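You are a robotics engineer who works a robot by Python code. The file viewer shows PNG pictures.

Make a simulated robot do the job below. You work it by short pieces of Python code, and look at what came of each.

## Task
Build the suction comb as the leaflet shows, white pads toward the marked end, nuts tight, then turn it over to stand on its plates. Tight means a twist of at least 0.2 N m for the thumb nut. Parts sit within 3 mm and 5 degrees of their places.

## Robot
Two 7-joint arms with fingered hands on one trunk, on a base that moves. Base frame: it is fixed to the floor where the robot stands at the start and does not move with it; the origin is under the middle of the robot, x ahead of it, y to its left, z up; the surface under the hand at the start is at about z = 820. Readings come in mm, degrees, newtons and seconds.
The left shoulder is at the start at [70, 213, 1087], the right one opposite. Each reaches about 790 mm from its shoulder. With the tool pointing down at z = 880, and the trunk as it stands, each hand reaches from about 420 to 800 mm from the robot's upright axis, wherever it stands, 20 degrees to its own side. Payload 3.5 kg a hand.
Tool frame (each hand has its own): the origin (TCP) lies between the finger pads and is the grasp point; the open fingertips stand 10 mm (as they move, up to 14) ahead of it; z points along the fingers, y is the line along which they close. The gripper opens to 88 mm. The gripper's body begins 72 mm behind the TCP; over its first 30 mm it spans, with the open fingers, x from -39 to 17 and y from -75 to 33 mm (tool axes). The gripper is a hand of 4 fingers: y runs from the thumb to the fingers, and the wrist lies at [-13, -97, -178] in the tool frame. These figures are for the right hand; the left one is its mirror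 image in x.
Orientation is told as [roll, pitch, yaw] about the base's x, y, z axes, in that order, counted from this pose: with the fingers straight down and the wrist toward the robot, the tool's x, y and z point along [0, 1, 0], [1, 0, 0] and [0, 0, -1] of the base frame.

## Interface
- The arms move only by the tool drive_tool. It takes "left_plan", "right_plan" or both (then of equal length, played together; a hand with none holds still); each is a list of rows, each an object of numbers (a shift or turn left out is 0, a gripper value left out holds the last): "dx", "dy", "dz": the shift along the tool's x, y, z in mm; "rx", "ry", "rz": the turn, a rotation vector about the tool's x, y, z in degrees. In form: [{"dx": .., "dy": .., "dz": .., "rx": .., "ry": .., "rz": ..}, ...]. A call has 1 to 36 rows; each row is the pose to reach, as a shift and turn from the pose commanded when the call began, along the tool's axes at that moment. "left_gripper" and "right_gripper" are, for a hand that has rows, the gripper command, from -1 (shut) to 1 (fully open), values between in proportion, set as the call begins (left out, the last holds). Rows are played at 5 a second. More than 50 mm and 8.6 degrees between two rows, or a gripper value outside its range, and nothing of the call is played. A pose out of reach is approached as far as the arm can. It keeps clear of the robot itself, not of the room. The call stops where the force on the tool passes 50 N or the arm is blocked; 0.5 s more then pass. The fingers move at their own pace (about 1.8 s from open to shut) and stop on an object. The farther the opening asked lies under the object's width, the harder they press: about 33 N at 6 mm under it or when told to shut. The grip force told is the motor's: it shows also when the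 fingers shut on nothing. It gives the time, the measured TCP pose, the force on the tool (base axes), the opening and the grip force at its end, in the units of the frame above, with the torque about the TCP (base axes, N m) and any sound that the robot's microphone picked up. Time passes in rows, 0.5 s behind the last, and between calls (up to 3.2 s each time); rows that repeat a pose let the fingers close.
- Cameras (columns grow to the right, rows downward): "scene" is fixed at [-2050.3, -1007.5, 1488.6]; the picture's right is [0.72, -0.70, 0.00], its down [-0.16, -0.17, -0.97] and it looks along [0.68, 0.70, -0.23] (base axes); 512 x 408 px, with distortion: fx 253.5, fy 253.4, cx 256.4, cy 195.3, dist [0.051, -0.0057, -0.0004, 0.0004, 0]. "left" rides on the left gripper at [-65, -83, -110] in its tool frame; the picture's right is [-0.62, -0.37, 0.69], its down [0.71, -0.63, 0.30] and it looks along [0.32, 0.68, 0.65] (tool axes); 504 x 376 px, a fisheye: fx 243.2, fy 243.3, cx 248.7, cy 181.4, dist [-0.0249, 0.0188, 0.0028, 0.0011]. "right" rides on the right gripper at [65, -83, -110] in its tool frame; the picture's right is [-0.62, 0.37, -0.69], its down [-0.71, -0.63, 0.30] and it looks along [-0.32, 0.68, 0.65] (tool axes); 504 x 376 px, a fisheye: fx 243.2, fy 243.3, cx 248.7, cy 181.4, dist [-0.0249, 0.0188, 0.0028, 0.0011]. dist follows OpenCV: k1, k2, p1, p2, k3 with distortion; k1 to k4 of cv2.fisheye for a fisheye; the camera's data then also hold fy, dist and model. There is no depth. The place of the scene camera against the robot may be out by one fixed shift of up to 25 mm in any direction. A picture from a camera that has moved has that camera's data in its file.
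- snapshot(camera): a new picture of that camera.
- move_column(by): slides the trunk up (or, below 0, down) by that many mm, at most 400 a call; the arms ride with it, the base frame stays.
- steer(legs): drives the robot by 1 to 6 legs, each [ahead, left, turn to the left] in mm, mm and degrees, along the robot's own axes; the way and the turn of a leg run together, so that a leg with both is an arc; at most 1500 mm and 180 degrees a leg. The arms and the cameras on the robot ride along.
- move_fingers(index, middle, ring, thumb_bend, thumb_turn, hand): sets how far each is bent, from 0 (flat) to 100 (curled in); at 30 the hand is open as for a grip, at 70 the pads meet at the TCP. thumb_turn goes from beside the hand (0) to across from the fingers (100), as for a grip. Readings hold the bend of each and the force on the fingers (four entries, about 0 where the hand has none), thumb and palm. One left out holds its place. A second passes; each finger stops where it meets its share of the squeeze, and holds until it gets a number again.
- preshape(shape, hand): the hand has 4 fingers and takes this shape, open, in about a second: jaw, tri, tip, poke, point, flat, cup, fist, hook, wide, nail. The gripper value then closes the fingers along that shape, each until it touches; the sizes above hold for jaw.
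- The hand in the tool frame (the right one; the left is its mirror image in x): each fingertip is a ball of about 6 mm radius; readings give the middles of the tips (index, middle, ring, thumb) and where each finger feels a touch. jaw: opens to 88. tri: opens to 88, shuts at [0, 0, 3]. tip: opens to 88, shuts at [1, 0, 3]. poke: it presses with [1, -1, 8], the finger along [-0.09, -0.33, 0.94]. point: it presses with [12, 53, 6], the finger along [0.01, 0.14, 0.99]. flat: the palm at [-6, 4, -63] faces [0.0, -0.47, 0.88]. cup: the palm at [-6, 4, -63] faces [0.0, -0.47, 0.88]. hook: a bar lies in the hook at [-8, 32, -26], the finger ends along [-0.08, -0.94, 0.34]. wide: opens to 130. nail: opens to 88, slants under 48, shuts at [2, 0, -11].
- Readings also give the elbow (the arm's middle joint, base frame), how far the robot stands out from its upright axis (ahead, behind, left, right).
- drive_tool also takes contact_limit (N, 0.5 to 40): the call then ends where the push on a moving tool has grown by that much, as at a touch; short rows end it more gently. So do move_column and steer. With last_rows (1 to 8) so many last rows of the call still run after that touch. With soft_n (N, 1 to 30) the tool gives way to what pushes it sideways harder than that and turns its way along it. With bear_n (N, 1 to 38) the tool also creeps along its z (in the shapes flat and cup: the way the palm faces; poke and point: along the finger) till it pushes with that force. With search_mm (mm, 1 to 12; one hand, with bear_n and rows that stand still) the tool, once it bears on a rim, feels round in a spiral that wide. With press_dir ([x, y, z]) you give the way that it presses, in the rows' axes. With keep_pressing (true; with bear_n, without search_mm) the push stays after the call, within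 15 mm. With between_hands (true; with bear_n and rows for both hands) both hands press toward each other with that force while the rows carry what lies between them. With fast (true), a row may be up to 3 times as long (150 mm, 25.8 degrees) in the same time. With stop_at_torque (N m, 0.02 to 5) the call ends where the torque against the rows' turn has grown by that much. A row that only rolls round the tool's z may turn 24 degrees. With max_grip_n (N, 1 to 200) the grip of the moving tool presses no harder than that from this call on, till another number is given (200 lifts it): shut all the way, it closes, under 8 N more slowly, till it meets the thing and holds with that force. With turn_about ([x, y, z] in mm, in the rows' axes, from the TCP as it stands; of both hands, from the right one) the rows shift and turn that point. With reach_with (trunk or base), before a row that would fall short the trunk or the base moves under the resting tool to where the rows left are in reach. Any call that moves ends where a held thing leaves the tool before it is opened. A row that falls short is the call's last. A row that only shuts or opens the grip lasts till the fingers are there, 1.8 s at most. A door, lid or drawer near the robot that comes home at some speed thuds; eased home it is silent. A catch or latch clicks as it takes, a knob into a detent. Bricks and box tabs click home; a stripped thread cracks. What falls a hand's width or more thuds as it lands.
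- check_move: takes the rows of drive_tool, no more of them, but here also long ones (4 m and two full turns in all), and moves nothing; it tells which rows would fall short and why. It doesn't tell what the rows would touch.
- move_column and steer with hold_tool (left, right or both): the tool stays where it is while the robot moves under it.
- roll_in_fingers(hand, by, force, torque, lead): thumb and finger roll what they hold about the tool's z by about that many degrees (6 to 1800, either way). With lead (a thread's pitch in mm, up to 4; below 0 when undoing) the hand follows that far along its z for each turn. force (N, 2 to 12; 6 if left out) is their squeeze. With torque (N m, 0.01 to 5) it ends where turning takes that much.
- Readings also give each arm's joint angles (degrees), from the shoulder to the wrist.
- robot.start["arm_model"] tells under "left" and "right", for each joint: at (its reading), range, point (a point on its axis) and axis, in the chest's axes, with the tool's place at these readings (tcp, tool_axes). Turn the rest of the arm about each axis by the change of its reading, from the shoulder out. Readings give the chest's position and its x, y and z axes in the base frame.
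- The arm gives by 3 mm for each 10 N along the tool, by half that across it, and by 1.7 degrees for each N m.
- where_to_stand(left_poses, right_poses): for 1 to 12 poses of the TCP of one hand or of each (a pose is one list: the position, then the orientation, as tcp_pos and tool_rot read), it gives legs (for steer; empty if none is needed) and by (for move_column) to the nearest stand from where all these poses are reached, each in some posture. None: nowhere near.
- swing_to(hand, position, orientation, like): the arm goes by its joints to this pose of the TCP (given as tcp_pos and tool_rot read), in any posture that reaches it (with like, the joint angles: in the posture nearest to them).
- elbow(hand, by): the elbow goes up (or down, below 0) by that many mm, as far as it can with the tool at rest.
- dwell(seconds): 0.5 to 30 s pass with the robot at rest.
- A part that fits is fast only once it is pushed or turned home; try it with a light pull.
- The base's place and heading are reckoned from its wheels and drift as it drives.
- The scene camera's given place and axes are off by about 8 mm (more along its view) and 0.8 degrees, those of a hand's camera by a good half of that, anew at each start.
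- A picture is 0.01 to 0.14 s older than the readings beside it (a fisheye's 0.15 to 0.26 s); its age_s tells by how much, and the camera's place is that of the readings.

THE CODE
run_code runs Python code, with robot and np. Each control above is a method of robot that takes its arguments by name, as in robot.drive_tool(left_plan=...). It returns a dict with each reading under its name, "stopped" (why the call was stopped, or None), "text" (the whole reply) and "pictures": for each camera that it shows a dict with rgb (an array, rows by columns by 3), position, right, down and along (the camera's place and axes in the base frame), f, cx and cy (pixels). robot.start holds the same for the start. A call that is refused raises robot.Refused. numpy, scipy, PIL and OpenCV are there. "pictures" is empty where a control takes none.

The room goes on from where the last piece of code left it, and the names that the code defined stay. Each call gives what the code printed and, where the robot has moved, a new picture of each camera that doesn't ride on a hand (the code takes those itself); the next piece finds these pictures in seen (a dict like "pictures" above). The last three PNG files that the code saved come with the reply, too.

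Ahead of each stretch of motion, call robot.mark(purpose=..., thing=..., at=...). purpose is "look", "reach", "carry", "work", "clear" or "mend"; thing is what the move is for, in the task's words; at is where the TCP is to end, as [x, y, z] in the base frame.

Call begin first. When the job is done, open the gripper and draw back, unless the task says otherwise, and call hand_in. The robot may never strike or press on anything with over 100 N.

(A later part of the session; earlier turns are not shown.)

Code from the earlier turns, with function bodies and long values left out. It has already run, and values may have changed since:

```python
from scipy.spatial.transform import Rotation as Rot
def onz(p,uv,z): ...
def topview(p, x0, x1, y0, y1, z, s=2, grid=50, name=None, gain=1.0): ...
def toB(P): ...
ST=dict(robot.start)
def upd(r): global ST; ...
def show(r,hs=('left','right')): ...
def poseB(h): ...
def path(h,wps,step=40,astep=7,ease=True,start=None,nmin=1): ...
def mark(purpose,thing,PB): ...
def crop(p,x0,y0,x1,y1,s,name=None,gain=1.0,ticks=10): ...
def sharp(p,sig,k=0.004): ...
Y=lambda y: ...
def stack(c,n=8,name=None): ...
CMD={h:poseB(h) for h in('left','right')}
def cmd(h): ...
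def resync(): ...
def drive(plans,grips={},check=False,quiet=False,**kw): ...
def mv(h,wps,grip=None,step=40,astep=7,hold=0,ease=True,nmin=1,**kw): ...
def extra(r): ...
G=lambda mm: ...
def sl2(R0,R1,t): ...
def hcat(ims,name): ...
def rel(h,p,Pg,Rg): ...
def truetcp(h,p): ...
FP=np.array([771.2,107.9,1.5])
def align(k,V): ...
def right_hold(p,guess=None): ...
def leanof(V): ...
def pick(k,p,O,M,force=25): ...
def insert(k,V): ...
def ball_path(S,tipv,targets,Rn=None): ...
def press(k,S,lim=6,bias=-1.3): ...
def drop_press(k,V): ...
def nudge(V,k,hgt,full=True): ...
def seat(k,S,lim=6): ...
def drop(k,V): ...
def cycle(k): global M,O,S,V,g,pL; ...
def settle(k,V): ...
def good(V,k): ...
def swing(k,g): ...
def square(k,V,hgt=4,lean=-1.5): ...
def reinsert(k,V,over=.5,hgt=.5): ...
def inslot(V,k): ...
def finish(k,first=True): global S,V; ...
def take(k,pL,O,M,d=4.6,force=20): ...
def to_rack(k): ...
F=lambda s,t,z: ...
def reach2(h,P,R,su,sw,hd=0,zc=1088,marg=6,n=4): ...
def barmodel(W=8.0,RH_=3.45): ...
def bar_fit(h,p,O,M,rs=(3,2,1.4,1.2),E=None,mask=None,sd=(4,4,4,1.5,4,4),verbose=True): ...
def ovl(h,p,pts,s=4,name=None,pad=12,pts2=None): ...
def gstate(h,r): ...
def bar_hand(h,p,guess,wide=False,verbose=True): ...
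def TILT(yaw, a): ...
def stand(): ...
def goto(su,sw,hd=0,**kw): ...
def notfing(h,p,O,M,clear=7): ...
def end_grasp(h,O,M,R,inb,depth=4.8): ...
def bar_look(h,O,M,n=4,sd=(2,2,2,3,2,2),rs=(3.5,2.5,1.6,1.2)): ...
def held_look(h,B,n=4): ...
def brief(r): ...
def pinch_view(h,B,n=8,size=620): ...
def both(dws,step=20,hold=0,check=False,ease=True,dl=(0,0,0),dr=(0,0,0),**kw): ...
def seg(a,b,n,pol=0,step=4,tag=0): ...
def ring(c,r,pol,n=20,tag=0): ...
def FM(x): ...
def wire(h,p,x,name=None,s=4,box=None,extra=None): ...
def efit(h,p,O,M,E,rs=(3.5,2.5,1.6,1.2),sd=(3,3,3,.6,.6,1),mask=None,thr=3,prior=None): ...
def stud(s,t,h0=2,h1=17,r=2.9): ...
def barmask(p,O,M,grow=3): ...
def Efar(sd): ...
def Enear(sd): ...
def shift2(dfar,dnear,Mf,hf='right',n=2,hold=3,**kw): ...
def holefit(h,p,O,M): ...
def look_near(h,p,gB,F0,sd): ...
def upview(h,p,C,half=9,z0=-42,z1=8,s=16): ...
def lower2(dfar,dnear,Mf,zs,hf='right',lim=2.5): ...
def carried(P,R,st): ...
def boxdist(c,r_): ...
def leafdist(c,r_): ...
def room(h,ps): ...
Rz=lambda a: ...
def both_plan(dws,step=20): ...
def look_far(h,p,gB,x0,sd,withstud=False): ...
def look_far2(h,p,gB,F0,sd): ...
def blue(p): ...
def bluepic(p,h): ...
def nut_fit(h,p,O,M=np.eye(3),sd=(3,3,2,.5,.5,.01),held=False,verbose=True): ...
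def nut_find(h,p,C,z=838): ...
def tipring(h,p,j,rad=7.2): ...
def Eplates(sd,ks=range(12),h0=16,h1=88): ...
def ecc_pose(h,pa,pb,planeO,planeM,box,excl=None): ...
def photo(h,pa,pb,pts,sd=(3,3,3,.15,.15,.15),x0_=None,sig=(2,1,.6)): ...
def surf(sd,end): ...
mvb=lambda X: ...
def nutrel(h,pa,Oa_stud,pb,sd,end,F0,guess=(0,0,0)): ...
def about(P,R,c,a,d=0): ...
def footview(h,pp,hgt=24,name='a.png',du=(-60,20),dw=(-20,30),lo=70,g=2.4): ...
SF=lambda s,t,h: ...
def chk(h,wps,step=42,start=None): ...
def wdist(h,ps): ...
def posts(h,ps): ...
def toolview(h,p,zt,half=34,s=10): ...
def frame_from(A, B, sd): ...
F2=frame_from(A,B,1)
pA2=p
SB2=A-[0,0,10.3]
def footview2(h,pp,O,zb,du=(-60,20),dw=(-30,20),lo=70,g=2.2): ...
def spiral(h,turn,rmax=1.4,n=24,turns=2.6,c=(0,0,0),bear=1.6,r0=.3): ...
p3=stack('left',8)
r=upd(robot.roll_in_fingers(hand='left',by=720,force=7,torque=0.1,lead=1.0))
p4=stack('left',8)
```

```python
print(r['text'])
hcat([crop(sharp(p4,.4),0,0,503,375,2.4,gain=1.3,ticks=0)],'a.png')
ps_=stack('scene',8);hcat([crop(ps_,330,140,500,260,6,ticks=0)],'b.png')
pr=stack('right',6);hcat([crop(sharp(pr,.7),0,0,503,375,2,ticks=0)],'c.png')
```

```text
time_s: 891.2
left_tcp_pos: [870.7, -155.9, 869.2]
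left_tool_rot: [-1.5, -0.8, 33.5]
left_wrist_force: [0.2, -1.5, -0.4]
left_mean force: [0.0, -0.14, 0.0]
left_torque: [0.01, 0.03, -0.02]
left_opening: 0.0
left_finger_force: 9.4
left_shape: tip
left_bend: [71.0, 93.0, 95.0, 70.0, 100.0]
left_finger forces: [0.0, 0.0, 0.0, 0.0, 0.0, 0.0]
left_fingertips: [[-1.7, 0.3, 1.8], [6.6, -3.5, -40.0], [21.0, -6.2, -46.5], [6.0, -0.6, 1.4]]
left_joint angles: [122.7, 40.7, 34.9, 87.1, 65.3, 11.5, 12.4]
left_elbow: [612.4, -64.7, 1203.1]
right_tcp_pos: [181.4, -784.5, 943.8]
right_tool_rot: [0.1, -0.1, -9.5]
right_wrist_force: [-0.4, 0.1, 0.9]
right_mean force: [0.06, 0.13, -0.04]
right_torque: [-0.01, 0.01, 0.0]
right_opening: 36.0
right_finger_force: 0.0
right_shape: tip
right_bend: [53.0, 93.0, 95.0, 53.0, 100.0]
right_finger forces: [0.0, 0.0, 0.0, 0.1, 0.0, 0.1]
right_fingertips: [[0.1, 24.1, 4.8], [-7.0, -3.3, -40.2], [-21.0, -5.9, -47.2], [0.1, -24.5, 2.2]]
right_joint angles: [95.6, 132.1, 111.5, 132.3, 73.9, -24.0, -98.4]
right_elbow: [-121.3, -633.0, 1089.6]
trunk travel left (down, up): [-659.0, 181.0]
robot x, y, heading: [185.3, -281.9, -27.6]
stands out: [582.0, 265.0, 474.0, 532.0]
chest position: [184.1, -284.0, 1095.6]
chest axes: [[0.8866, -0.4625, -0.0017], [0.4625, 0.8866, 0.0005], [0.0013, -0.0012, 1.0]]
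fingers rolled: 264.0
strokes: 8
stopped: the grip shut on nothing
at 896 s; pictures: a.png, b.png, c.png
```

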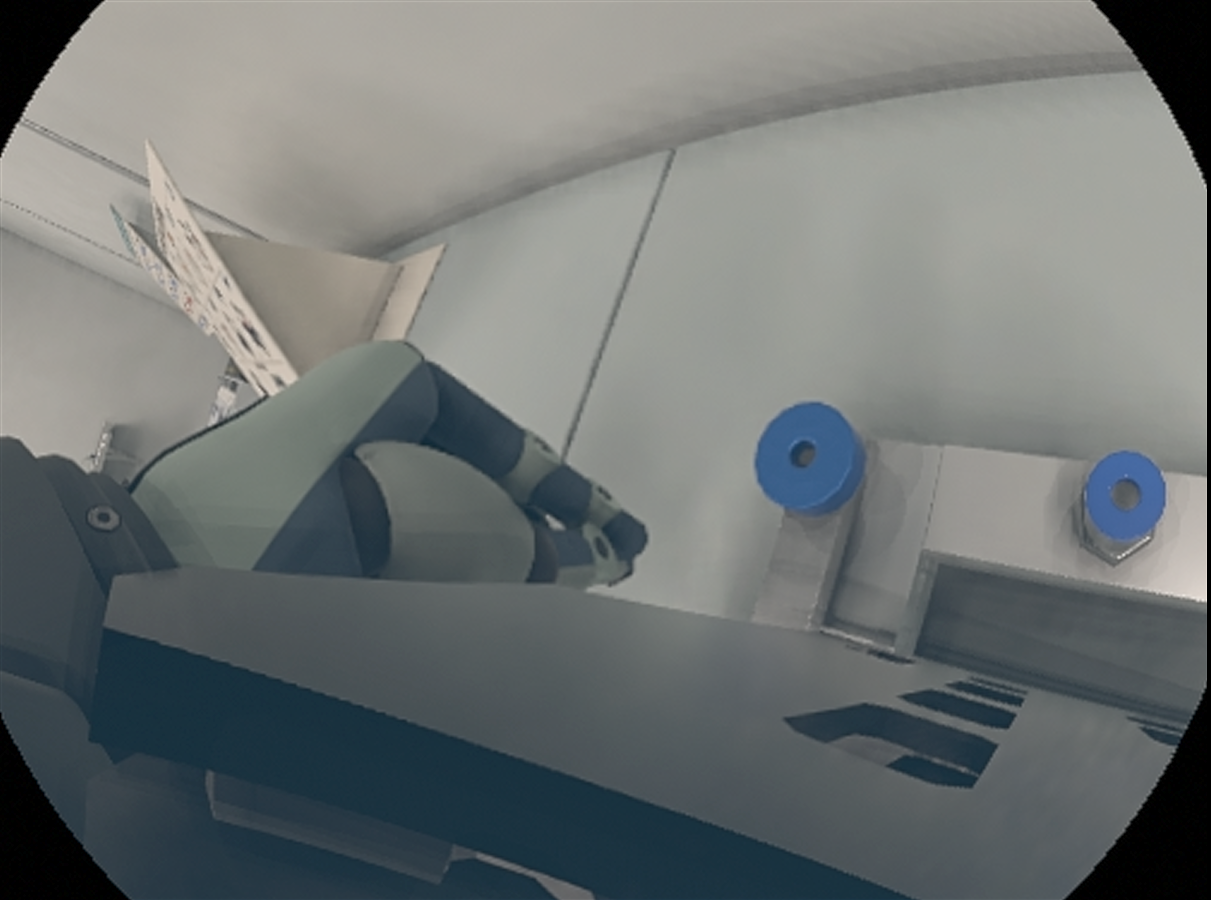

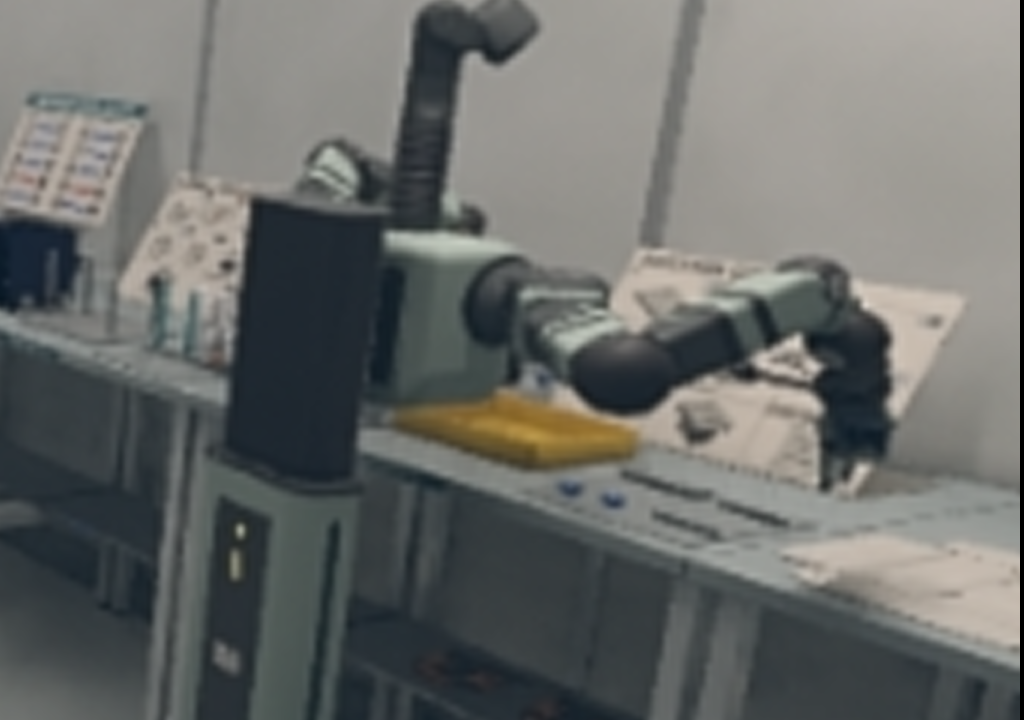

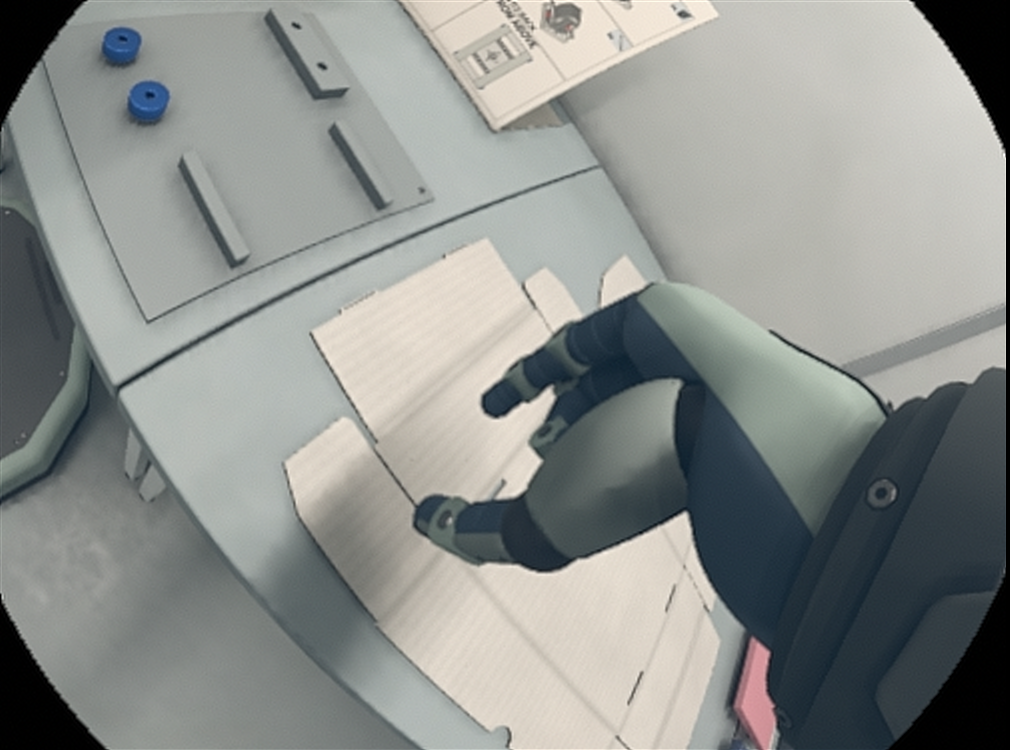

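```python
p=stack('left',8,'after_shove');P,R=truetcp('left',p);print(P,p['position'])
for z in(863,865,867):
    A=onz(p,np.array([804/2.4,453/2.4]),z);B=onz(p,np.array([1125/2.4,493/2.4]),z+4.3);print(z,A.round(1),B.round(1),np.linalg.norm((A-B)[:2]).round(1),np.degrees(np.arctan2(*(A-B)[[1,0]])).round(1))
On,Mn,pts=nut_fit('left',p,onz(p,np.array([804/2.4,453/2.4]),865),sd=(3,3,5,2,2,.01))
im=topview(sharp(p,.4),760,940,0,240,843,4,20,gain=1.3);hcat([im],'a.png')
```

```text
[864.8071973  184.46212619 869.71957623] [868.08422265  76.60942023 979.48266491]
863 [897.7 140.2 863. ] [898.4  68.3 867.3] 71.9 90.6
865 [897.2 139.1 865. ] [897.9  68.4 869.3] 70.7 90.5
867 [896.7 138.  867. ] [897.3  68.6 871.3] 69.4 90.5
nut [897.1 139.8 864.2] tilt [-0.9  0.1] {0: (24, -0.47), 1: (28, 0.03), 2: (20, 0.0)}
at 899 s; pictures: a.png
```

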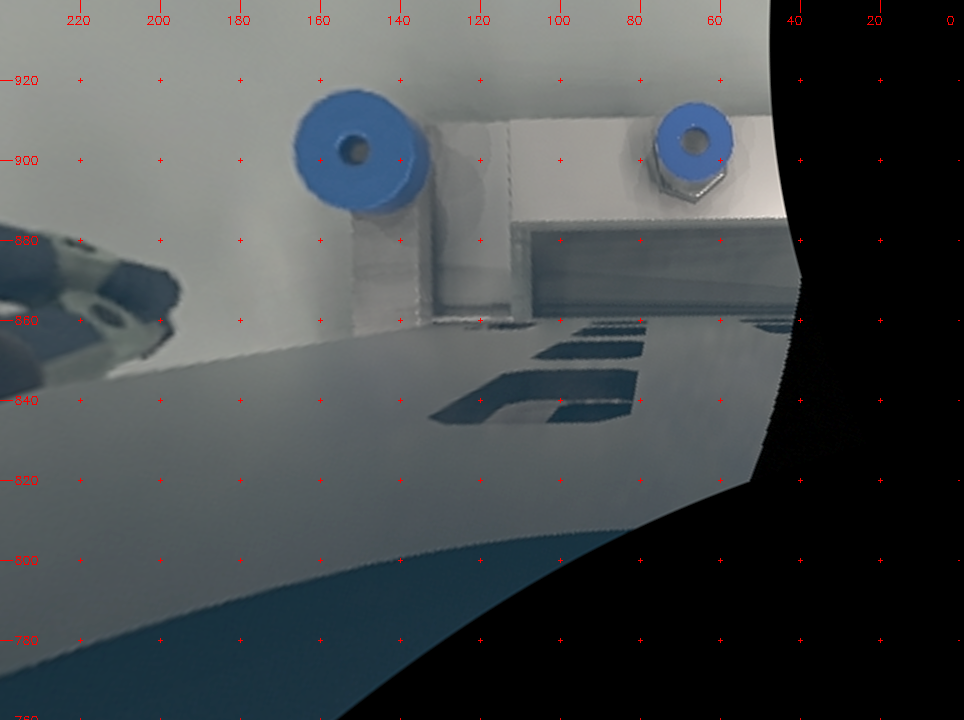

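```python
FP[:]=[804.0,66.7,1.0];print(FP)
resync();Pc,Rc=cmd('left');mark('mend','thumb nut',Pc+[10,12,135])
wps=[(Pc+[4,4,15],Rc),(Pc+[8,10,60],Rc),(Pc+[10,12,135],Y(52))]
ps=path('left',wps,10,7,start=CMD['left']);print(room('left',[CMD['left']]+ps)[0])
if drive({'left':ps},check=True): r=drive({'left':ps+[ps[-1]]*3},{'left':G(33)},contact_limit=6,max_grip_n=8);gstate('left',r)
p=stack('left',8,'after_shove2');hcat([crop(sharp(p,.4),0,0,503,375,2.4,gain=1.3,ticks=0)],'a.png')
```

```text
[804.   66.7   1. ]
[-18 -13  -4   5  15  24  29  35  41  46  51  57  62  67  73  76  78]
every row is in reach
t 905.5 stopped None
left B [ 876.8  197.  1005.1] rpyB [ 0.1  0.3 52.2] F [ 0.2  0.8 -0.2] T [ 0.02 -0.04  0.03] open 32.4 grip 0.0 q [139.3, 34.3, 28.0, 78.4, 68.8, -6.9, -2.2]
   > left_mean force: [0.0, -0.45, 0.22]
None 0.0 [0.1, 0.0, 0.1, 0.1, 0.1, 0.1] touch None tips [[-0.5, 22.1, 2.8], [6.6, -3.5, -40.0], [21.0, -6.2, -46.5], [-1.0, -23.9, 2.8]] [0.0, -0.45, 0.22] [ 0.02 -0.04  0.03] 905.5
at 905 s; pictures: scene, a.png
```

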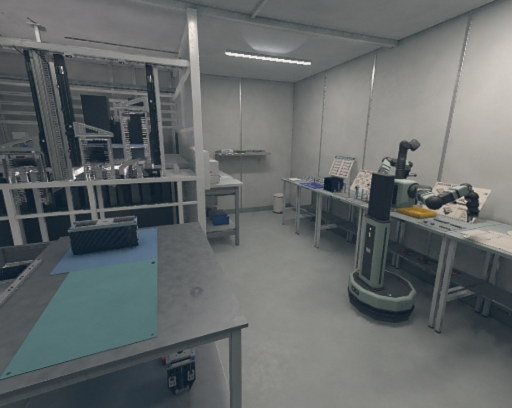

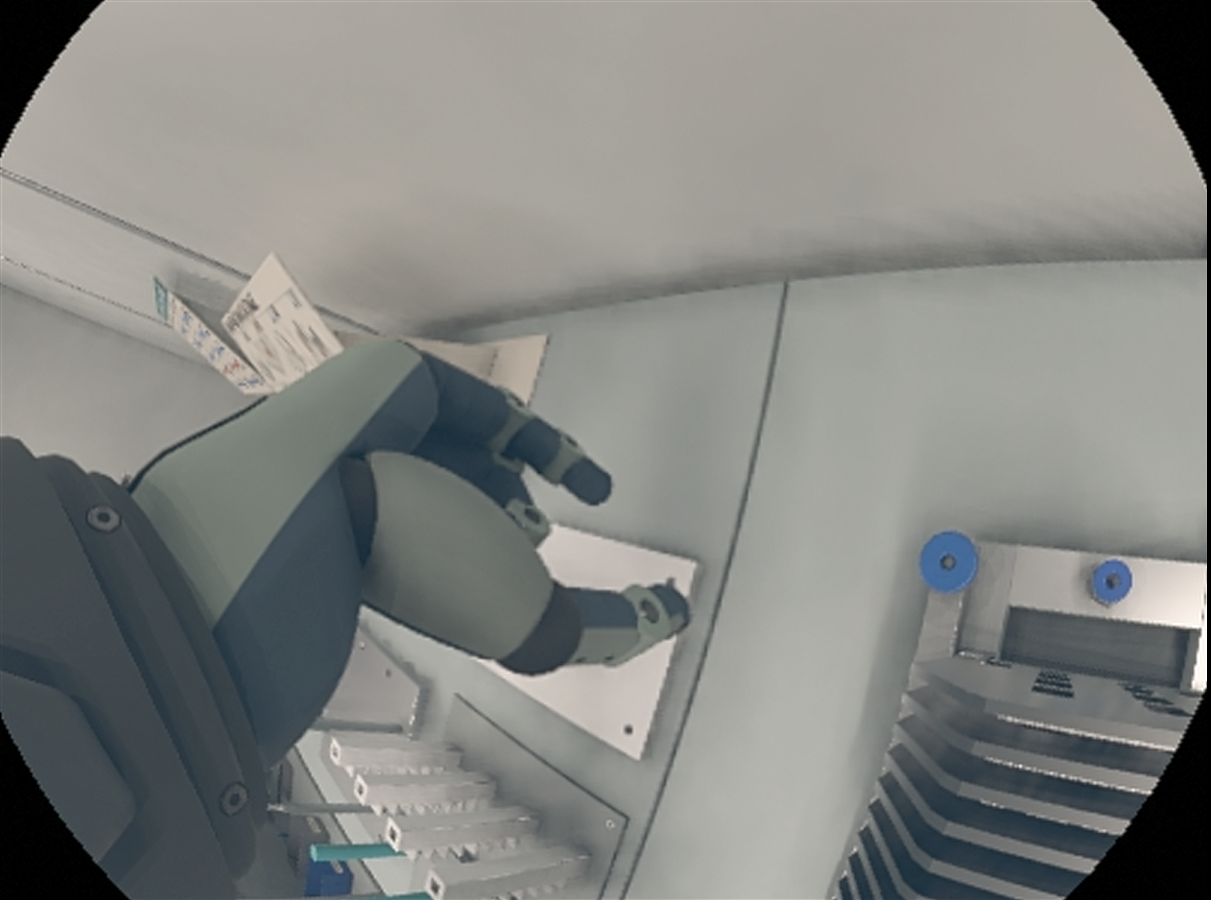

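```python
On,Mn,pts=nut_fit('left',p,onz(p,np.array([948/2.4,562/2.4]),864),sd=(3,3,.5,1,1,.01))
Pc,Rc=cmd('left');C=On.copy();Rg=Y(-64);mark('reach','thumb nut',C)
wps=[(np.array([895,165,1003.]),Y(-30)),(C+[8,12,95],Rg),(C+[3,5,55],Rg)]
ps=path('left',wps,35,8,start=CMD['left']);print(room('left',ps))
if drive({'left':ps},check=True): r=drive({'left':ps+[ps[-1]]*3},{'left':G(33)});gstate('left',r)
p=stack('left',8,'after_shove3');hcat([crop(sharp(p,.4),0,0,503,375,2.4,gain=1.3,ticks=0)],'a.png')
```

```text
nut [896.7 139.4 864.1] tilt [-1.1 -0.3] {0: (24, -0.46), 1: (28, -0.03), 2: (21, -0.03)}
[[ 77  77  76  73  71  69  67  65  64  62  60  56  50  46  42  36  29  27]
 [159 166 175 185 195 206 217 218 211 204 196 189 181 174 168 162 158 156]]
every row is in reach
t 909.7 stopped None
left B [899.3 144.  919.8] rpyB [ -0.5  -0.2 -63.7] F [-0.6  0.3  0.3] T [-0.    0.01  0.01] open 32.4 grip 0.1 q [119.6, 43.3, 23.2, 54.7, 7.8, -61.4, -93.9]
   > right_mean force: [-0.13, 0.37, -0.31]
None 0.1 [0.1, 0.1, 0.0, 0.0, 0.0, 0.1] touch None tips [[-0.5, 22.1, 2.8], [6.6, -3.5, -40.0], [21.0, -6.2, -46.5], [-1.0, -23.9, 2.8]] [0.05, 0.07, -0.22] [-0.    0.01  0.01] 909.7
at 910 s; pictures: scene, a.png
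```

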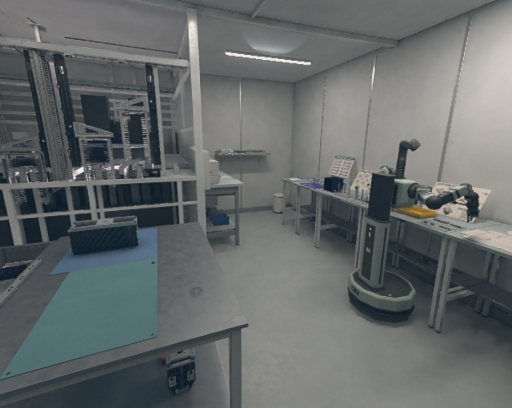

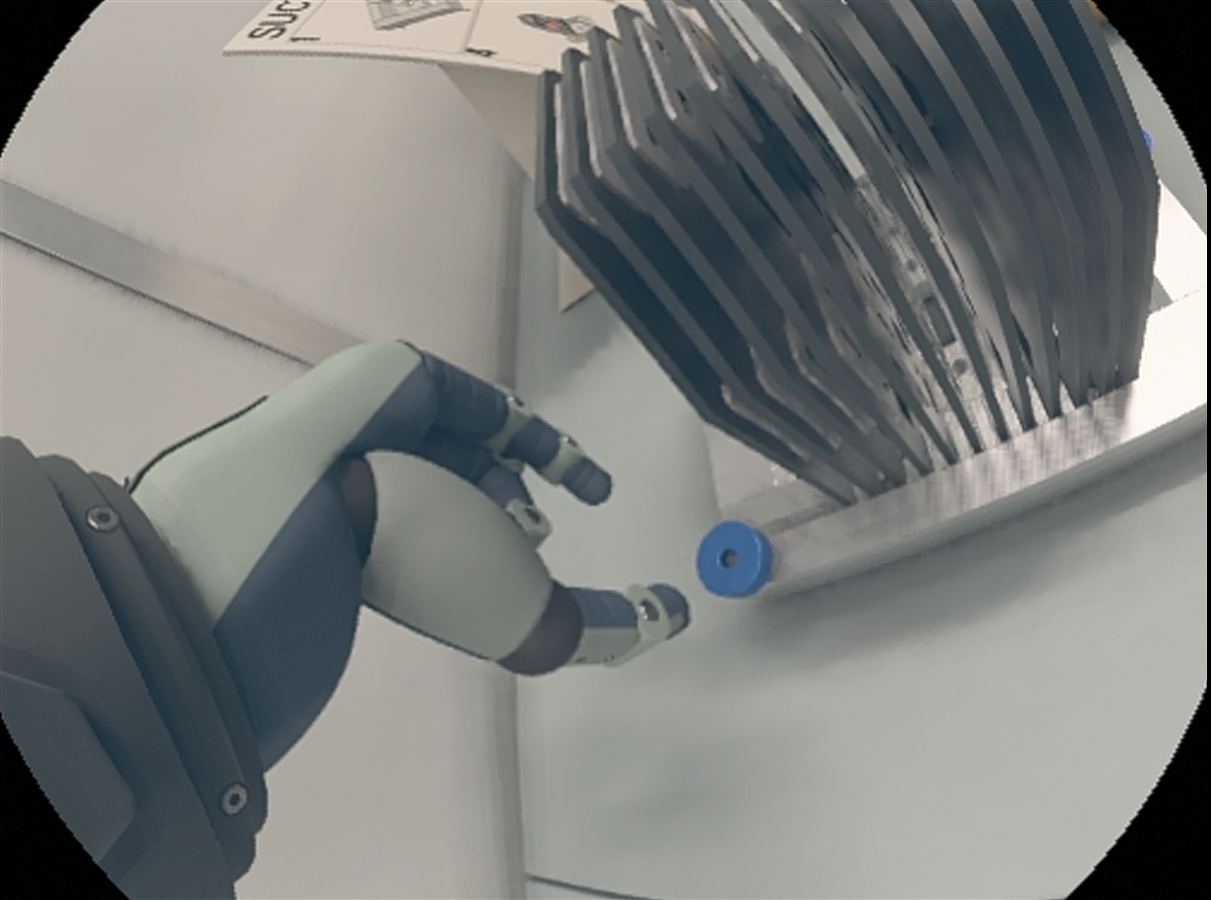

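```python
On,Mn,pts=nut_fit('left',p,onz(p,np.array([729/2.4,559/2.4]),864),sd=(3,3,1,1,1,.01))
TL=np.array([-.5,.9,-.6]);Pg,Rg2=rel('left',p,On-Rg@TL,Rg);print(Pg)
r=mv('left',[(Pg+[1,1,25],Rg2),(Pg+[0,0,10],Rg2),(Pg,Rg2)],grip=G(36),step=14,hold=3,contact_limit=5)
p=stack('left',6)
P,R=truetcp('left',p);O_,M_,pts=nut_fit('left',p,P+R@TL,sd=(3,3,1,.5,.5,.01));print('in tool',((O_-P)@R).round(1));ovl('left',p,pts,8,'b.png',30)
```

```text
nut [896.  140.6 863.7] tilt [-0.5  0.2] {0: (24, -0.22), 1: (28, 0.07), 2: (20, -0.03)}
[895.98970918 142.19377458 864.44200365]
t 912.7 stopped None
left B [895.4 141.5 864. ] rpyB [ -0.1   0.3 -64.2] F [ 0.6 -0.5  0.4] T [ 0.03  0.04 -0.01] open 35.5 grip 0.0 q [113.1, 44.4, 24.3, 55.9, 4.0, -56.4, -94.9]
   > left_mean force: [0.45, 0.05, -0.17]
nut [896.6 141.3 863.8] tilt [-0.3  0.5] {0: (24, -0.08), 1: (28, 0.11), 2: (11, -0.26)}
in tool [-0.3  1.4 -0.1]
at 913 s; pictures: scene, b.png
```

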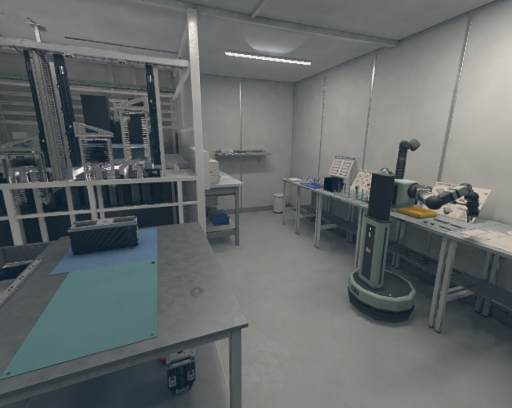

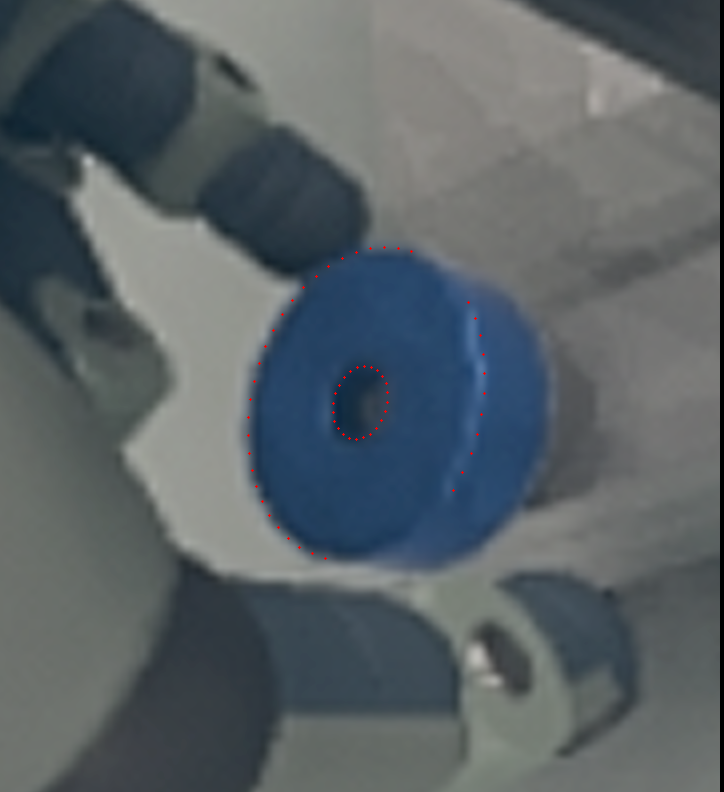

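```python
def tighten(h,amax,goal=.32,close=True,off=(0,0,0)):
    Pc,Rc=cmd(h);Pc=Pc+Rc@np.array(off,float)
    if close: r=drive({h:[(Pc,Rc)]*4},{h:G(8)},max_grip_n=30,quiet=True);gstate(h,r)
    t0=toB(ST[h+'_torque'])[2];Pc,Rc=cmd(h)
    ps=[about(Pc,Rc,Pc,-a) for a in np.arange(2,amax+.1,2)]
    assert drive({h:ps},check=True)
    r=drive({h:ps},stop_at_torque=float(np.clip(goal-t0,.06,.36)));gstate(h,r)
    p9=stack(h,4);P,R=truetcp(h,p9);O_,M_,pts=nut_fit(h,p9,nut_find(h,p9,P,P[2]+1),sd=(3,3,.3,.5,.5,.01),held=True,verbose=False);print('nut in tool',((O_-P)@R).round(1),O_.round(1));return r
mark('work','thumb nut',cmd('left')[0])
r=tighten('left',26)
```

```text
None 29.7 [28.7, 0.1, 0.1, 0.1, 28.3, 0.0] touch [[-0.5, 14.2, 2.7], None, None, [0.5, -11.4, 2.8]] tips [[-1.2, 16.6, 2.6], [6.9, -2.1, -47.8], [21.0, -4.7, -54.5], [1.6, -14.5, 2.5]] [-0.48, -0.35, 0.15] [-0.06 -0.02 -0.01] 914.6
every row is in reach
t 918.3 stopped None
left B [896.6 143.1 864. ] rpyB [  0.4   0.1 -90. ] F [1.7 0.1 0.1] T [-0.01 -0.02  0.19] open 16.8 grip 30.3 q [94.8, 34.8, 31.0, 22.8, -5.6, -87.3, -106.9]
   > left_touch: [[-0.2, 13.9, 3.4], -, -, [-3.1, -10.0, 2.7]]
None 30.3 [29.1, 0.1, 0.0, 0.0, 28.3, 0.0] touch [[-0.2, 13.9, 3.4], None, None, [-3.1, -10.0, 2.7]] tips [[0.0, 16.1, 3.2], [6.4, -2.0, -48.7], [21.4, -3.0, -54.8], [-3.0, -12.9, 2.1]] None [-0.01 -0.02  0.19] 918.3
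nut in tool [-1.8  0.9 -1. ] [896.2 141.2 865.5]
at 918 s; pictures: scene
```

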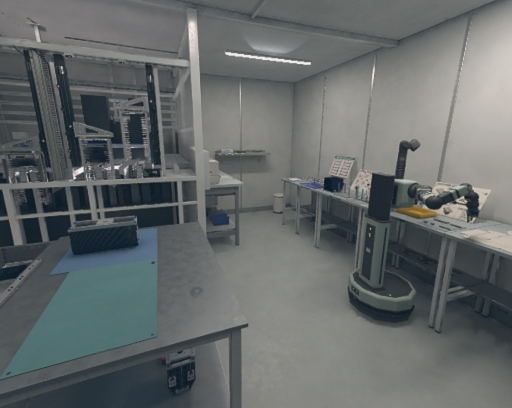

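```python
def regrip(h,a,off=(0,0,0),gap=30):
    Pc,Rc=cmd(h);d=Rc@np.array(off,float);n=int(np.ceil(a/7))+1
    ps=[(Pc,Rc)]*2+[about(Pc,Rc,Pc,a*x,d*x) for x in np.sin(np.linspace(0,np.pi/2,n+2)[1:])**1.3]+[about(Pc,Rc,Pc,a,d)]*2
    print(room(h,ps[-1:]).T);r=drive({h:ps},{h:G(gap)},quiet=True);gstate(h,r)
    p9=stack(h,4);P,R=truetcp(h,p9);O_,M_,pts=nut_fit(h,p9,nut_find(h,p9,P,P[2]+1),sd=(3,3,.5,.5,.5,.01),verbose=False);print('nut in tool',((O_-P)@R).round(1),O_.round(1));return (O_-P)@R
t_=regrip('left',32,off=(-.8,0,0))
```

```text
[[  6 156]]
None 0.1 [0.1, 0.0, 0.0, 0.0, 0.1, 0.0] touch None tips [[0.3, 20.2, 4.1], [6.7, -3.0, -39.8], [20.7, -5.5, -46.9], [0.1, -21.8, 0.7]] [-0.15, -0.21, -0.14] [-0.01 -0.02 -0.01] 921.4
nut in tool [-0.2  2.6 -0.7] [895.8 141.3 863.4]
at 921 s; pictures: scene
```

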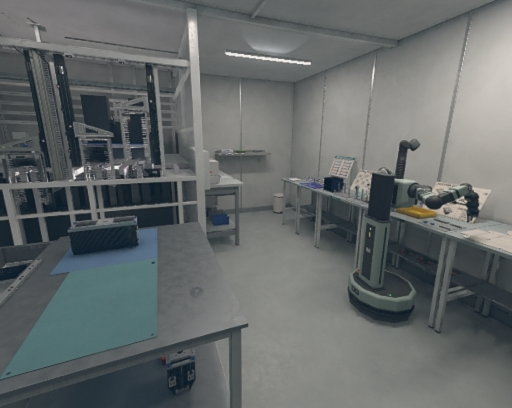

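```python
r=tighten('left',30,off=(-.2,1.6,0))
```

```text
None 30.2 [19.4, 0.1, 0.0, 0.1, 18.7, 0.0] touch [[-0.7, 12.2, 2.7], None, None, [-0.3, -11.5, 2.2]] tips [[-1.3, 15.6, 3.4], [7.7, -2.5, -45.2], [20.8, -5.6, -50.7], [-1.9, -15.6, 2.0]] [-1.54, -1.12, 0.04] [-0.06 -0.01  0.02] 922.7
every row is in reach
t 926.8 stopped stopped in row 15 (left hand): the held thing left the tool; the commanded pose is now the measured one
left B [895.6 141.  866.2] rpyB [  0.4   0.3 -86.7] F [-0.1 -1.1  1.8] T [ 0.    0.   -0.01] open 11.3 grip 30.0 q [99.4, 37.0, 28.7, 31.5, -3.0, -81.2, -106.7]
stopped in row 15 (left hand): the held thing left the tool; the commanded pose is now the measured one 30.0 [0.0, 0.0, 0.0, 0.1, 0.1, 0.0] touch None tips [[-4.5, -6.5, -4.3], [6.9, -2.9, -40.4], [20.1, -4.7, -47.9], [4.4, 7.0, -5.2]] None [ 0.    0.   -0.01] 926.8
nut in tool [12.4 -2.9 -0.9] [907.5 144.1 867.3]
at 927 s; pictures: scene
```

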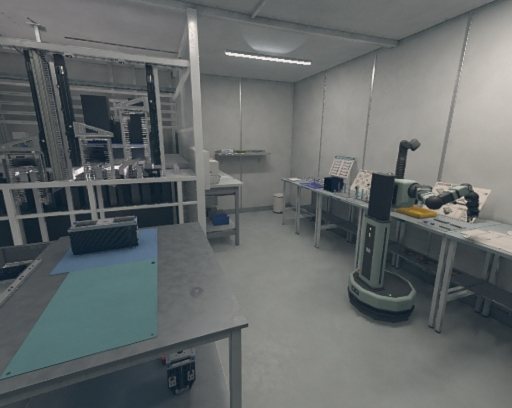

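```python
p=stack('left',8,'slip2');hcat([crop(sharp(p,.4),130,60,503,330,3.2,gain=1.3,ticks=20)],'a.png')
print(r['left_bend'],toB(r['left_wrist_force']))
```

```text
[76.0, 94.0, 96.0, 78.0, 100.0] [-0.0831487 -1.1149378  1.8      ]
at 927 s; pictures: a.png
```

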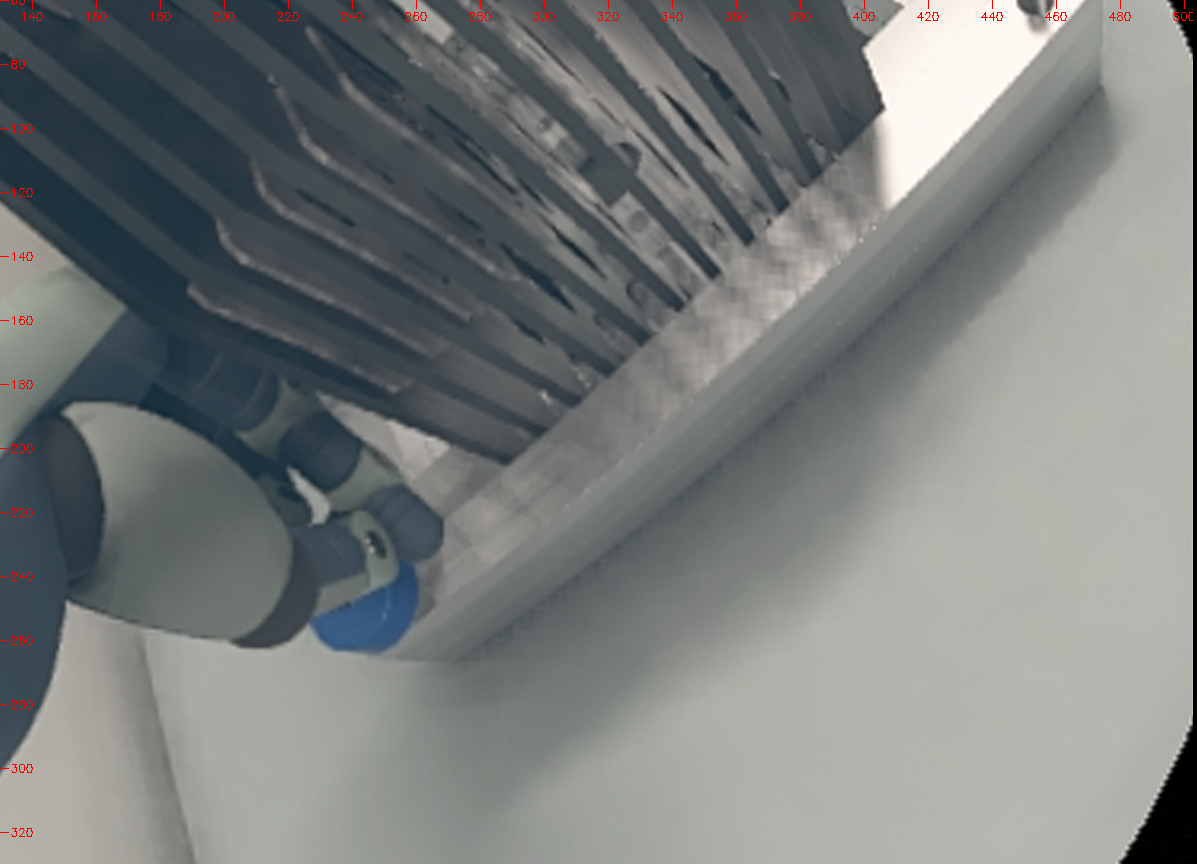

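```python
resync();Pc,Rc=cmd('left');FP[:]=[815.5,69.5,1.0];C=np.array([907.5,144,864.]);Rg=Y(-62);mark('mend','thumb nut',C)
wps=[(Pc+[0,0,12],Rc),(C+[0,2,30],Rg)]
ps=[(Pc+[0,0,4],Rc)]+path('left',wps,12,7,start=CMD['left']);print(room('left',ps))
r=drive({'left':ps},{'left':G(40)},max_grip_n=30,quiet=True);gstate('left',r)
r=upd(robot.preshape(shape='tri',hand='left'));gstate('left',r)
p=stack('left',8);hcat([crop(sharp(p,.4),130,60,503,330,3.2,gain=1.3,ticks=20)],'a.png')
On,Mn,pts=nut_fit('left',p,nut_find('left',p,C,864),sd=(3,3,1,1,1,.01))
```

```text
[[  5   5   8  12  15  18  20  21]
 [145 145 146 149 152 155 157 158]]
None 0.0 [0.0, 0.0, 0.0, 0.1, 0.0, 0.0] touch None tips [[-0.1, 26.0, 2.7], [6.7, -3.1, -40.5], [21.2, -6.2, -47.0], [-0.4, -25.8, 3.3]] None [-0.01 -0.03  0.03] 928.8
None 0.0 [0.1, 0.0, 0.0, 0.0, 0.1, 0.0] touch None tips [[-7.0, 49.2, 3.1], [6.5, 46.2, 3.7], [21.2, -6.2, -47.0], [0.1, -48.8, 2.3]] None [-0.02  0.   -0.02] 929.7
nut [915.2 140.2 863.5] tilt [-0.5  0.5] {0: (24, 0.08), 1: (28, 0.04), 2: (15, -0.13)}
at 931 s; pictures: scene, a.png
```

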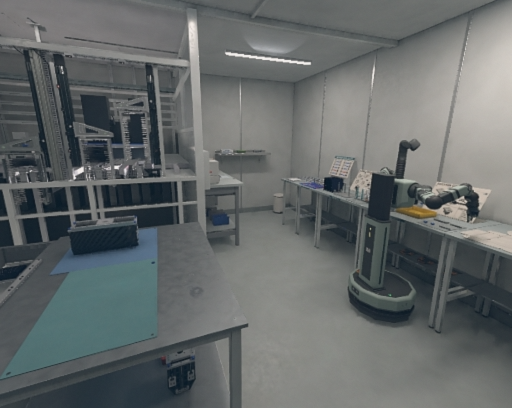

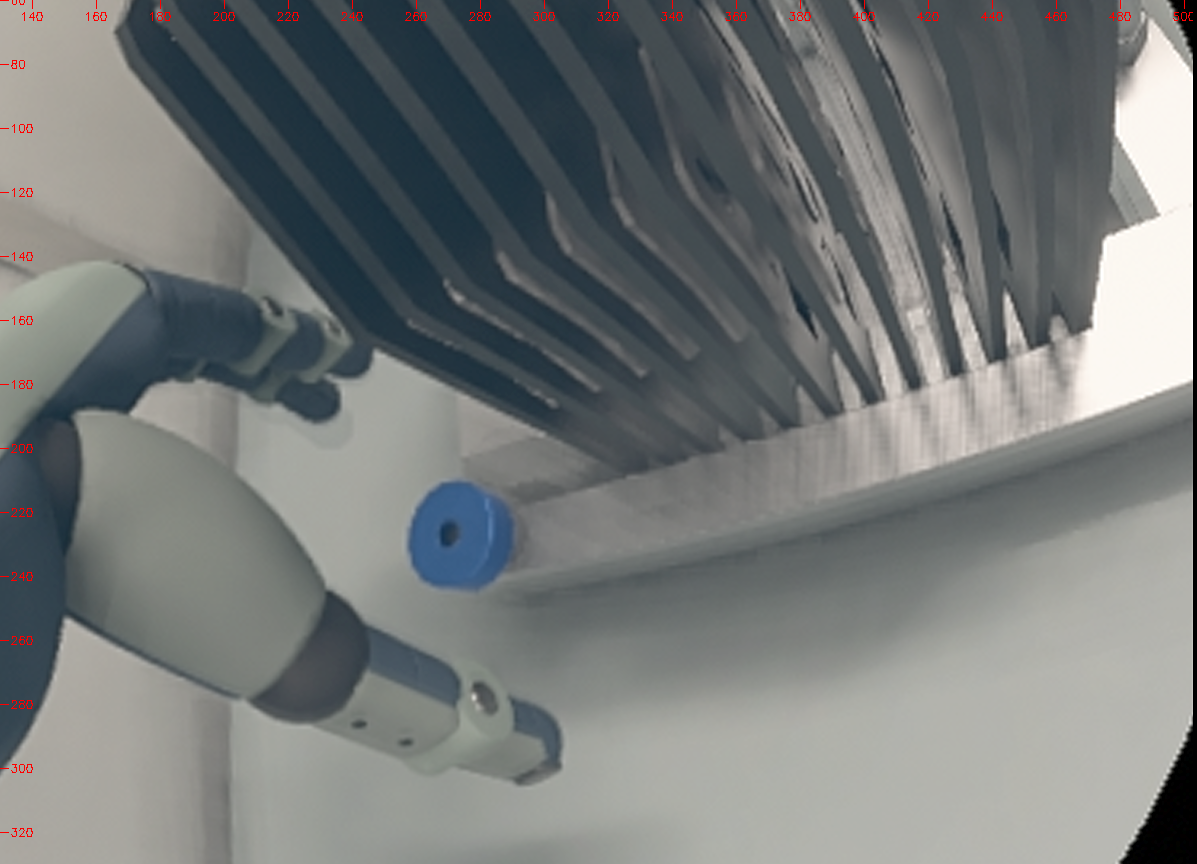

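```python
a,b=onz(p,np.array([130+650/3.2,60+470/3.2]),850),onz(p,np.array([130+1088/3.2,60+330/3.2]),850);hd=np.degrees(np.arctan2(*(a-b)[[1,0]]));print(a,b,hd)
Qz=Rot.from_euler('z',hd,degrees=True).as_matrix();c_=On-Qz@[90,73,0];FP[:]=[c_[0]-2.5,c_[1],hd];print(FP)
for yw in(-48,-54,-60,-70,-76,-82):
    print(yw,room('left',[(On,Y(yw))]).T,wdist('left',[(On,Y(yw))]),chk('left',[(On,Y(yw))])[:90])
```

```text
[868.97048846 135.36042571 850.        ] [771.51761648 141.15262098 850.        ] -3.401422390225617
[818.49718277  72.71074568  -3.40142239]
-48 [[  1 159]] [539] every row is in reach
-54 [[  3 156]] [549] every row is in reach
-60 [[  5 153]] [559] every row is in reach
-70 [[  8 149]] [576] every row is in reach
-76 [[  9 148]] [586] every row is in reach
-82 [[ 11 146]] [596] every row is in reach
at 933 s; pictures: scene
```

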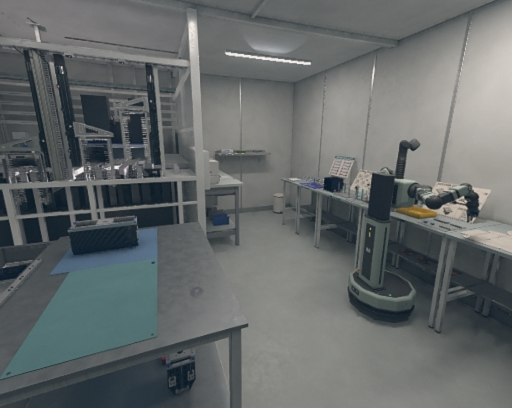

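```python
Rg=Y(-58);TL=np.array([-.4,1.4,-1.0]);Pg,Rg2=rel('left',p,On-Rg@TL,Rg);print(Pg);Pc,Rc=cmd('left')
ps=[(Pc+(Pg-Pc)*[x,x,z],sl2(Rc,Rg2,x) if 0 else (Rg2 if x==1 else Rot.from_rotvec(x*Rot.from_matrix(Rg2@Rc.T).as_rotvec()).as_matrix()@Rc)) for x,z in((.3,.03),(.6,.1),(.85,.2),(1,.3),(1,.45),(1,.65),(1,.85),(1,1),(1,1),(1,1),(1,1))]
r=drive({'left':ps},{'left':G(35)},contact_limit=5);gstate('left',r)
p=stack('left',6)
P,R=truetcp('left',p);O_,M_,pts=nut_fit('left',p,P+R@TL,sd=(3,3,1,.5,.5,.01));print('in tool',((O_-P)@R).round(1));hcat([toolview('left',p,3)],'b.png')
```

```text
[915.4774674  141.50065594 864.91012815]
t 937.5 stopped None
left B [913.9 142.4 861.3] rpyB [  0.1   0.3 -58. ] F [-0.7  0.3  0.4] T [-0.03 -0.01 -0.01] open 34.3 grip 0.0 q [110.0, 43.1, 27.6, 52.1, 5.6, -53.8, -90.9]
   > right_mean force: [0.07, 0.15, -0.3]
None 0.0 [0.0, 0.1, 0.1, 0.1, 0.0, 0.0] touch None tips [[-6.5, 23.1, 3.4], [7.1, 23.5, 4.0], [21.3, -6.3, -46.0], [0.3, -23.6, 2.8]] [-0.01, -0.23, 0.1] [-0.03 -0.01 -0.01] 937.5
nut [916.2 140.3 863.9] tilt [-0.6  0. ] {0: (24, 0.04), 1: (28, 0.08), 2: (13, -0.14)}
in tool [-0.   1.8 -1.4]
at 938 s; pictures: scene, b.png
```

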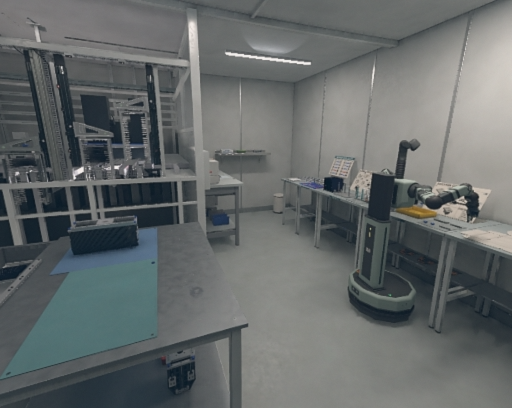

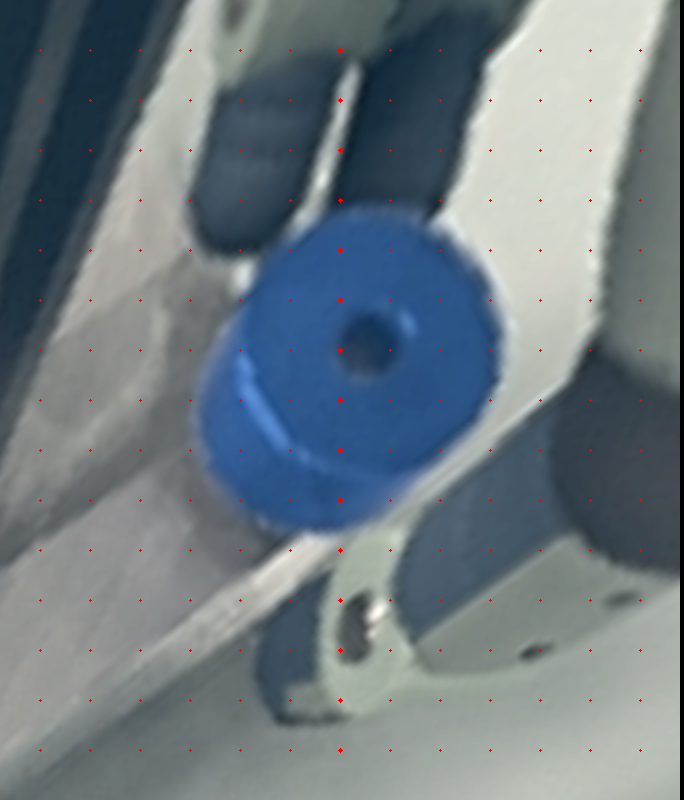

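```python
Pc,Rc=cmd('left');Pc=Pc+[0,0,1.2];mark('work','thumb nut',Pc)
r=drive({'left':[(Pc,Rc)]*6},{'left':G(8)},max_grip_n=30,quiet=True);gstate('left',r)
r=tighten('left',14,.3,close=False)
```

```text
None 30.2 [13.4, 14.6, 0.0, 0.0, 25.5, 0.0] touch [[-4.8, 11.8, 3.2], [6.7, 13.4, 2.8], None, [-0.1, -10.0, 2.1]] tips [[-6.4, 15.4, 2.7], [7.5, 17.1, 2.7], [20.9, -6.4, -51.7], [-1.2, -13.1, 2.3]] [-0.96, -0.26, 0.12] [-0.03  0.01 -0.04] 939.1
every row is in reach
t 940.9 stopped None
left B [915.7 142.  864.1] rpyB [ -0.1   0.1 -71.4] F [ 2.6 -0.9  0.3] T [-0.03 -0.    0.22] open 15.5 grip 29.9 q [101.7, 38.6, 29.4, 36.4, -0.9, -70.1, -96.0]
   > left_touch: [[-4.9, 11.7, 2.6], [3.2, 13.0, 3.2], -, [-1.6, -10.7, 2.2]]
None 29.9 [13.3, 23.0, 0.0, 0.1, 31.1, 0.0] touch [[-4.9, 11.7, 2.6], [3.2, 13.0, 3.2], None, [-1.6, -10.7, 2.2]] tips [[-6.4, 15.4, 2.7], [4.5, 15.3, 3.2], [21.6, -3.1, -56.6], [-4.4, -13.9, 1.9]] None [-0.03 -0.    0.22] 940.9
nut in tool [-1.4  0.6 -0.9] [914.6 140.7 865.1]
at 941 s; pictures: scene
```

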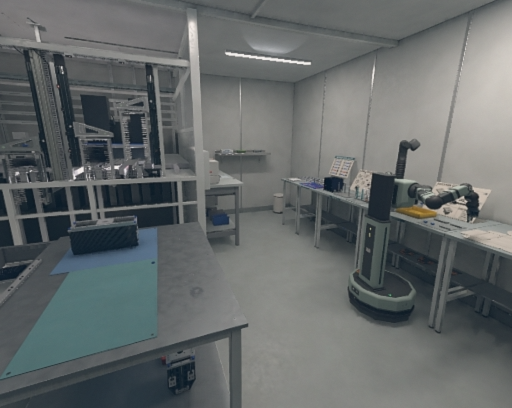

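```python
r=tighten('left',10,.32,close=False)
```

```text
every row is in reach
t 942.5 stopped None
left B [914.4 142.1 864.1] rpyB [  0.1   0.4 -81.2] F [ 0.3 -1.  -0.4] T [-0.02 -0.02  0.34] open 15.4 grip 30.6 q [86.6, 29.4, 37.1, 5.6, -0.4, -90.8, -103.9]
   > left_touch: [[-6.1, 10.6, 3.5], [3.4, 13.5, 2.5], -, [0.3, -10.4, 2.1]]
None 30.6 [10.6, 21.2, 0.0, 0.0, 31.8, 0.0] touch [[-6.1, 10.6, 3.5], [3.4, 13.5, 2.5], None, [0.3, -10.4, 2.1]] tips [[-6.6, 13.5, 3.5], [3.5, 15.1, 2.9], [21.6, -3.1, -56.6], [-0.9, -13.6, 1.9]] None [-0.02 -0.02  0.34] 942.5
nut in tool [-0.1  0.1 -1. ] [915.1 142.2 864.5]
at 943 s; pictures: scene
```

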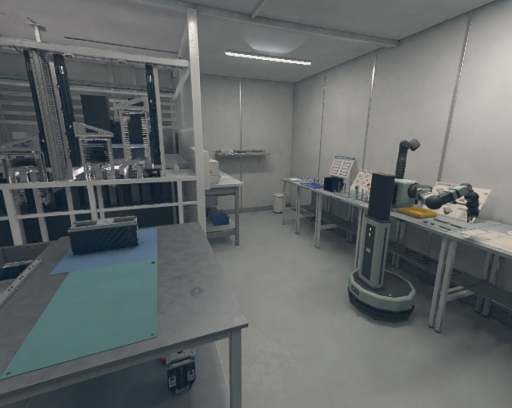

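```python
Pc,Rc=cmd('left');C=np.array([484,-355,838.]);mark('clear','thumb nut',np.array([870,120,1020.]))
ps=[(Pc,Rc),about(Pc,Rc,Pc,2,np.array([0,0,1.])),about(Pc,Rc,Pc,5,np.array([0,0,9.]))]
wps=[(Pc+[0,3,35],Y(-74)),(Pc+[-2,3,110],Y(-72)),(np.array([880,120,1020.]),Y(-72))]
ps+=path('left',wps,35,7,start=ps[-1]);print(room('left',ps),wdist('left',ps))
if drive({'left':ps},check=True): r=drive({'left':ps},{'left':G(38)},max_grip_n=6)
r=upd(robot.preshape(shape='tip',hand='left'))
p=stack('left',8,'comb_after2');hcat([crop(sharp(p,.4),0,0,503,375,2.4,gain=1.3,ticks=0)],'a.png')
```

```text
[[ 11  11  14  21  22  24  31  23  22  24]
 [148 148 149 151 153 153 153 144 141 140]] [594 591 586 583 580 578 577 561 550 545]
every row is in reach
t 946.0 stopped None
left B [ 879.8  120.1 1020.2] rpyB [ -0.1   0.1 -72. ] F [-0.8 -0.3  0.7] T [ 0.03  0.01 -0.01] open 38.3 grip 0.0 q [132.4, 39.4, 20.7, 56.6, 15.5, -72.2, -99.0]
at 947 s; pictures: scene, a.png
```

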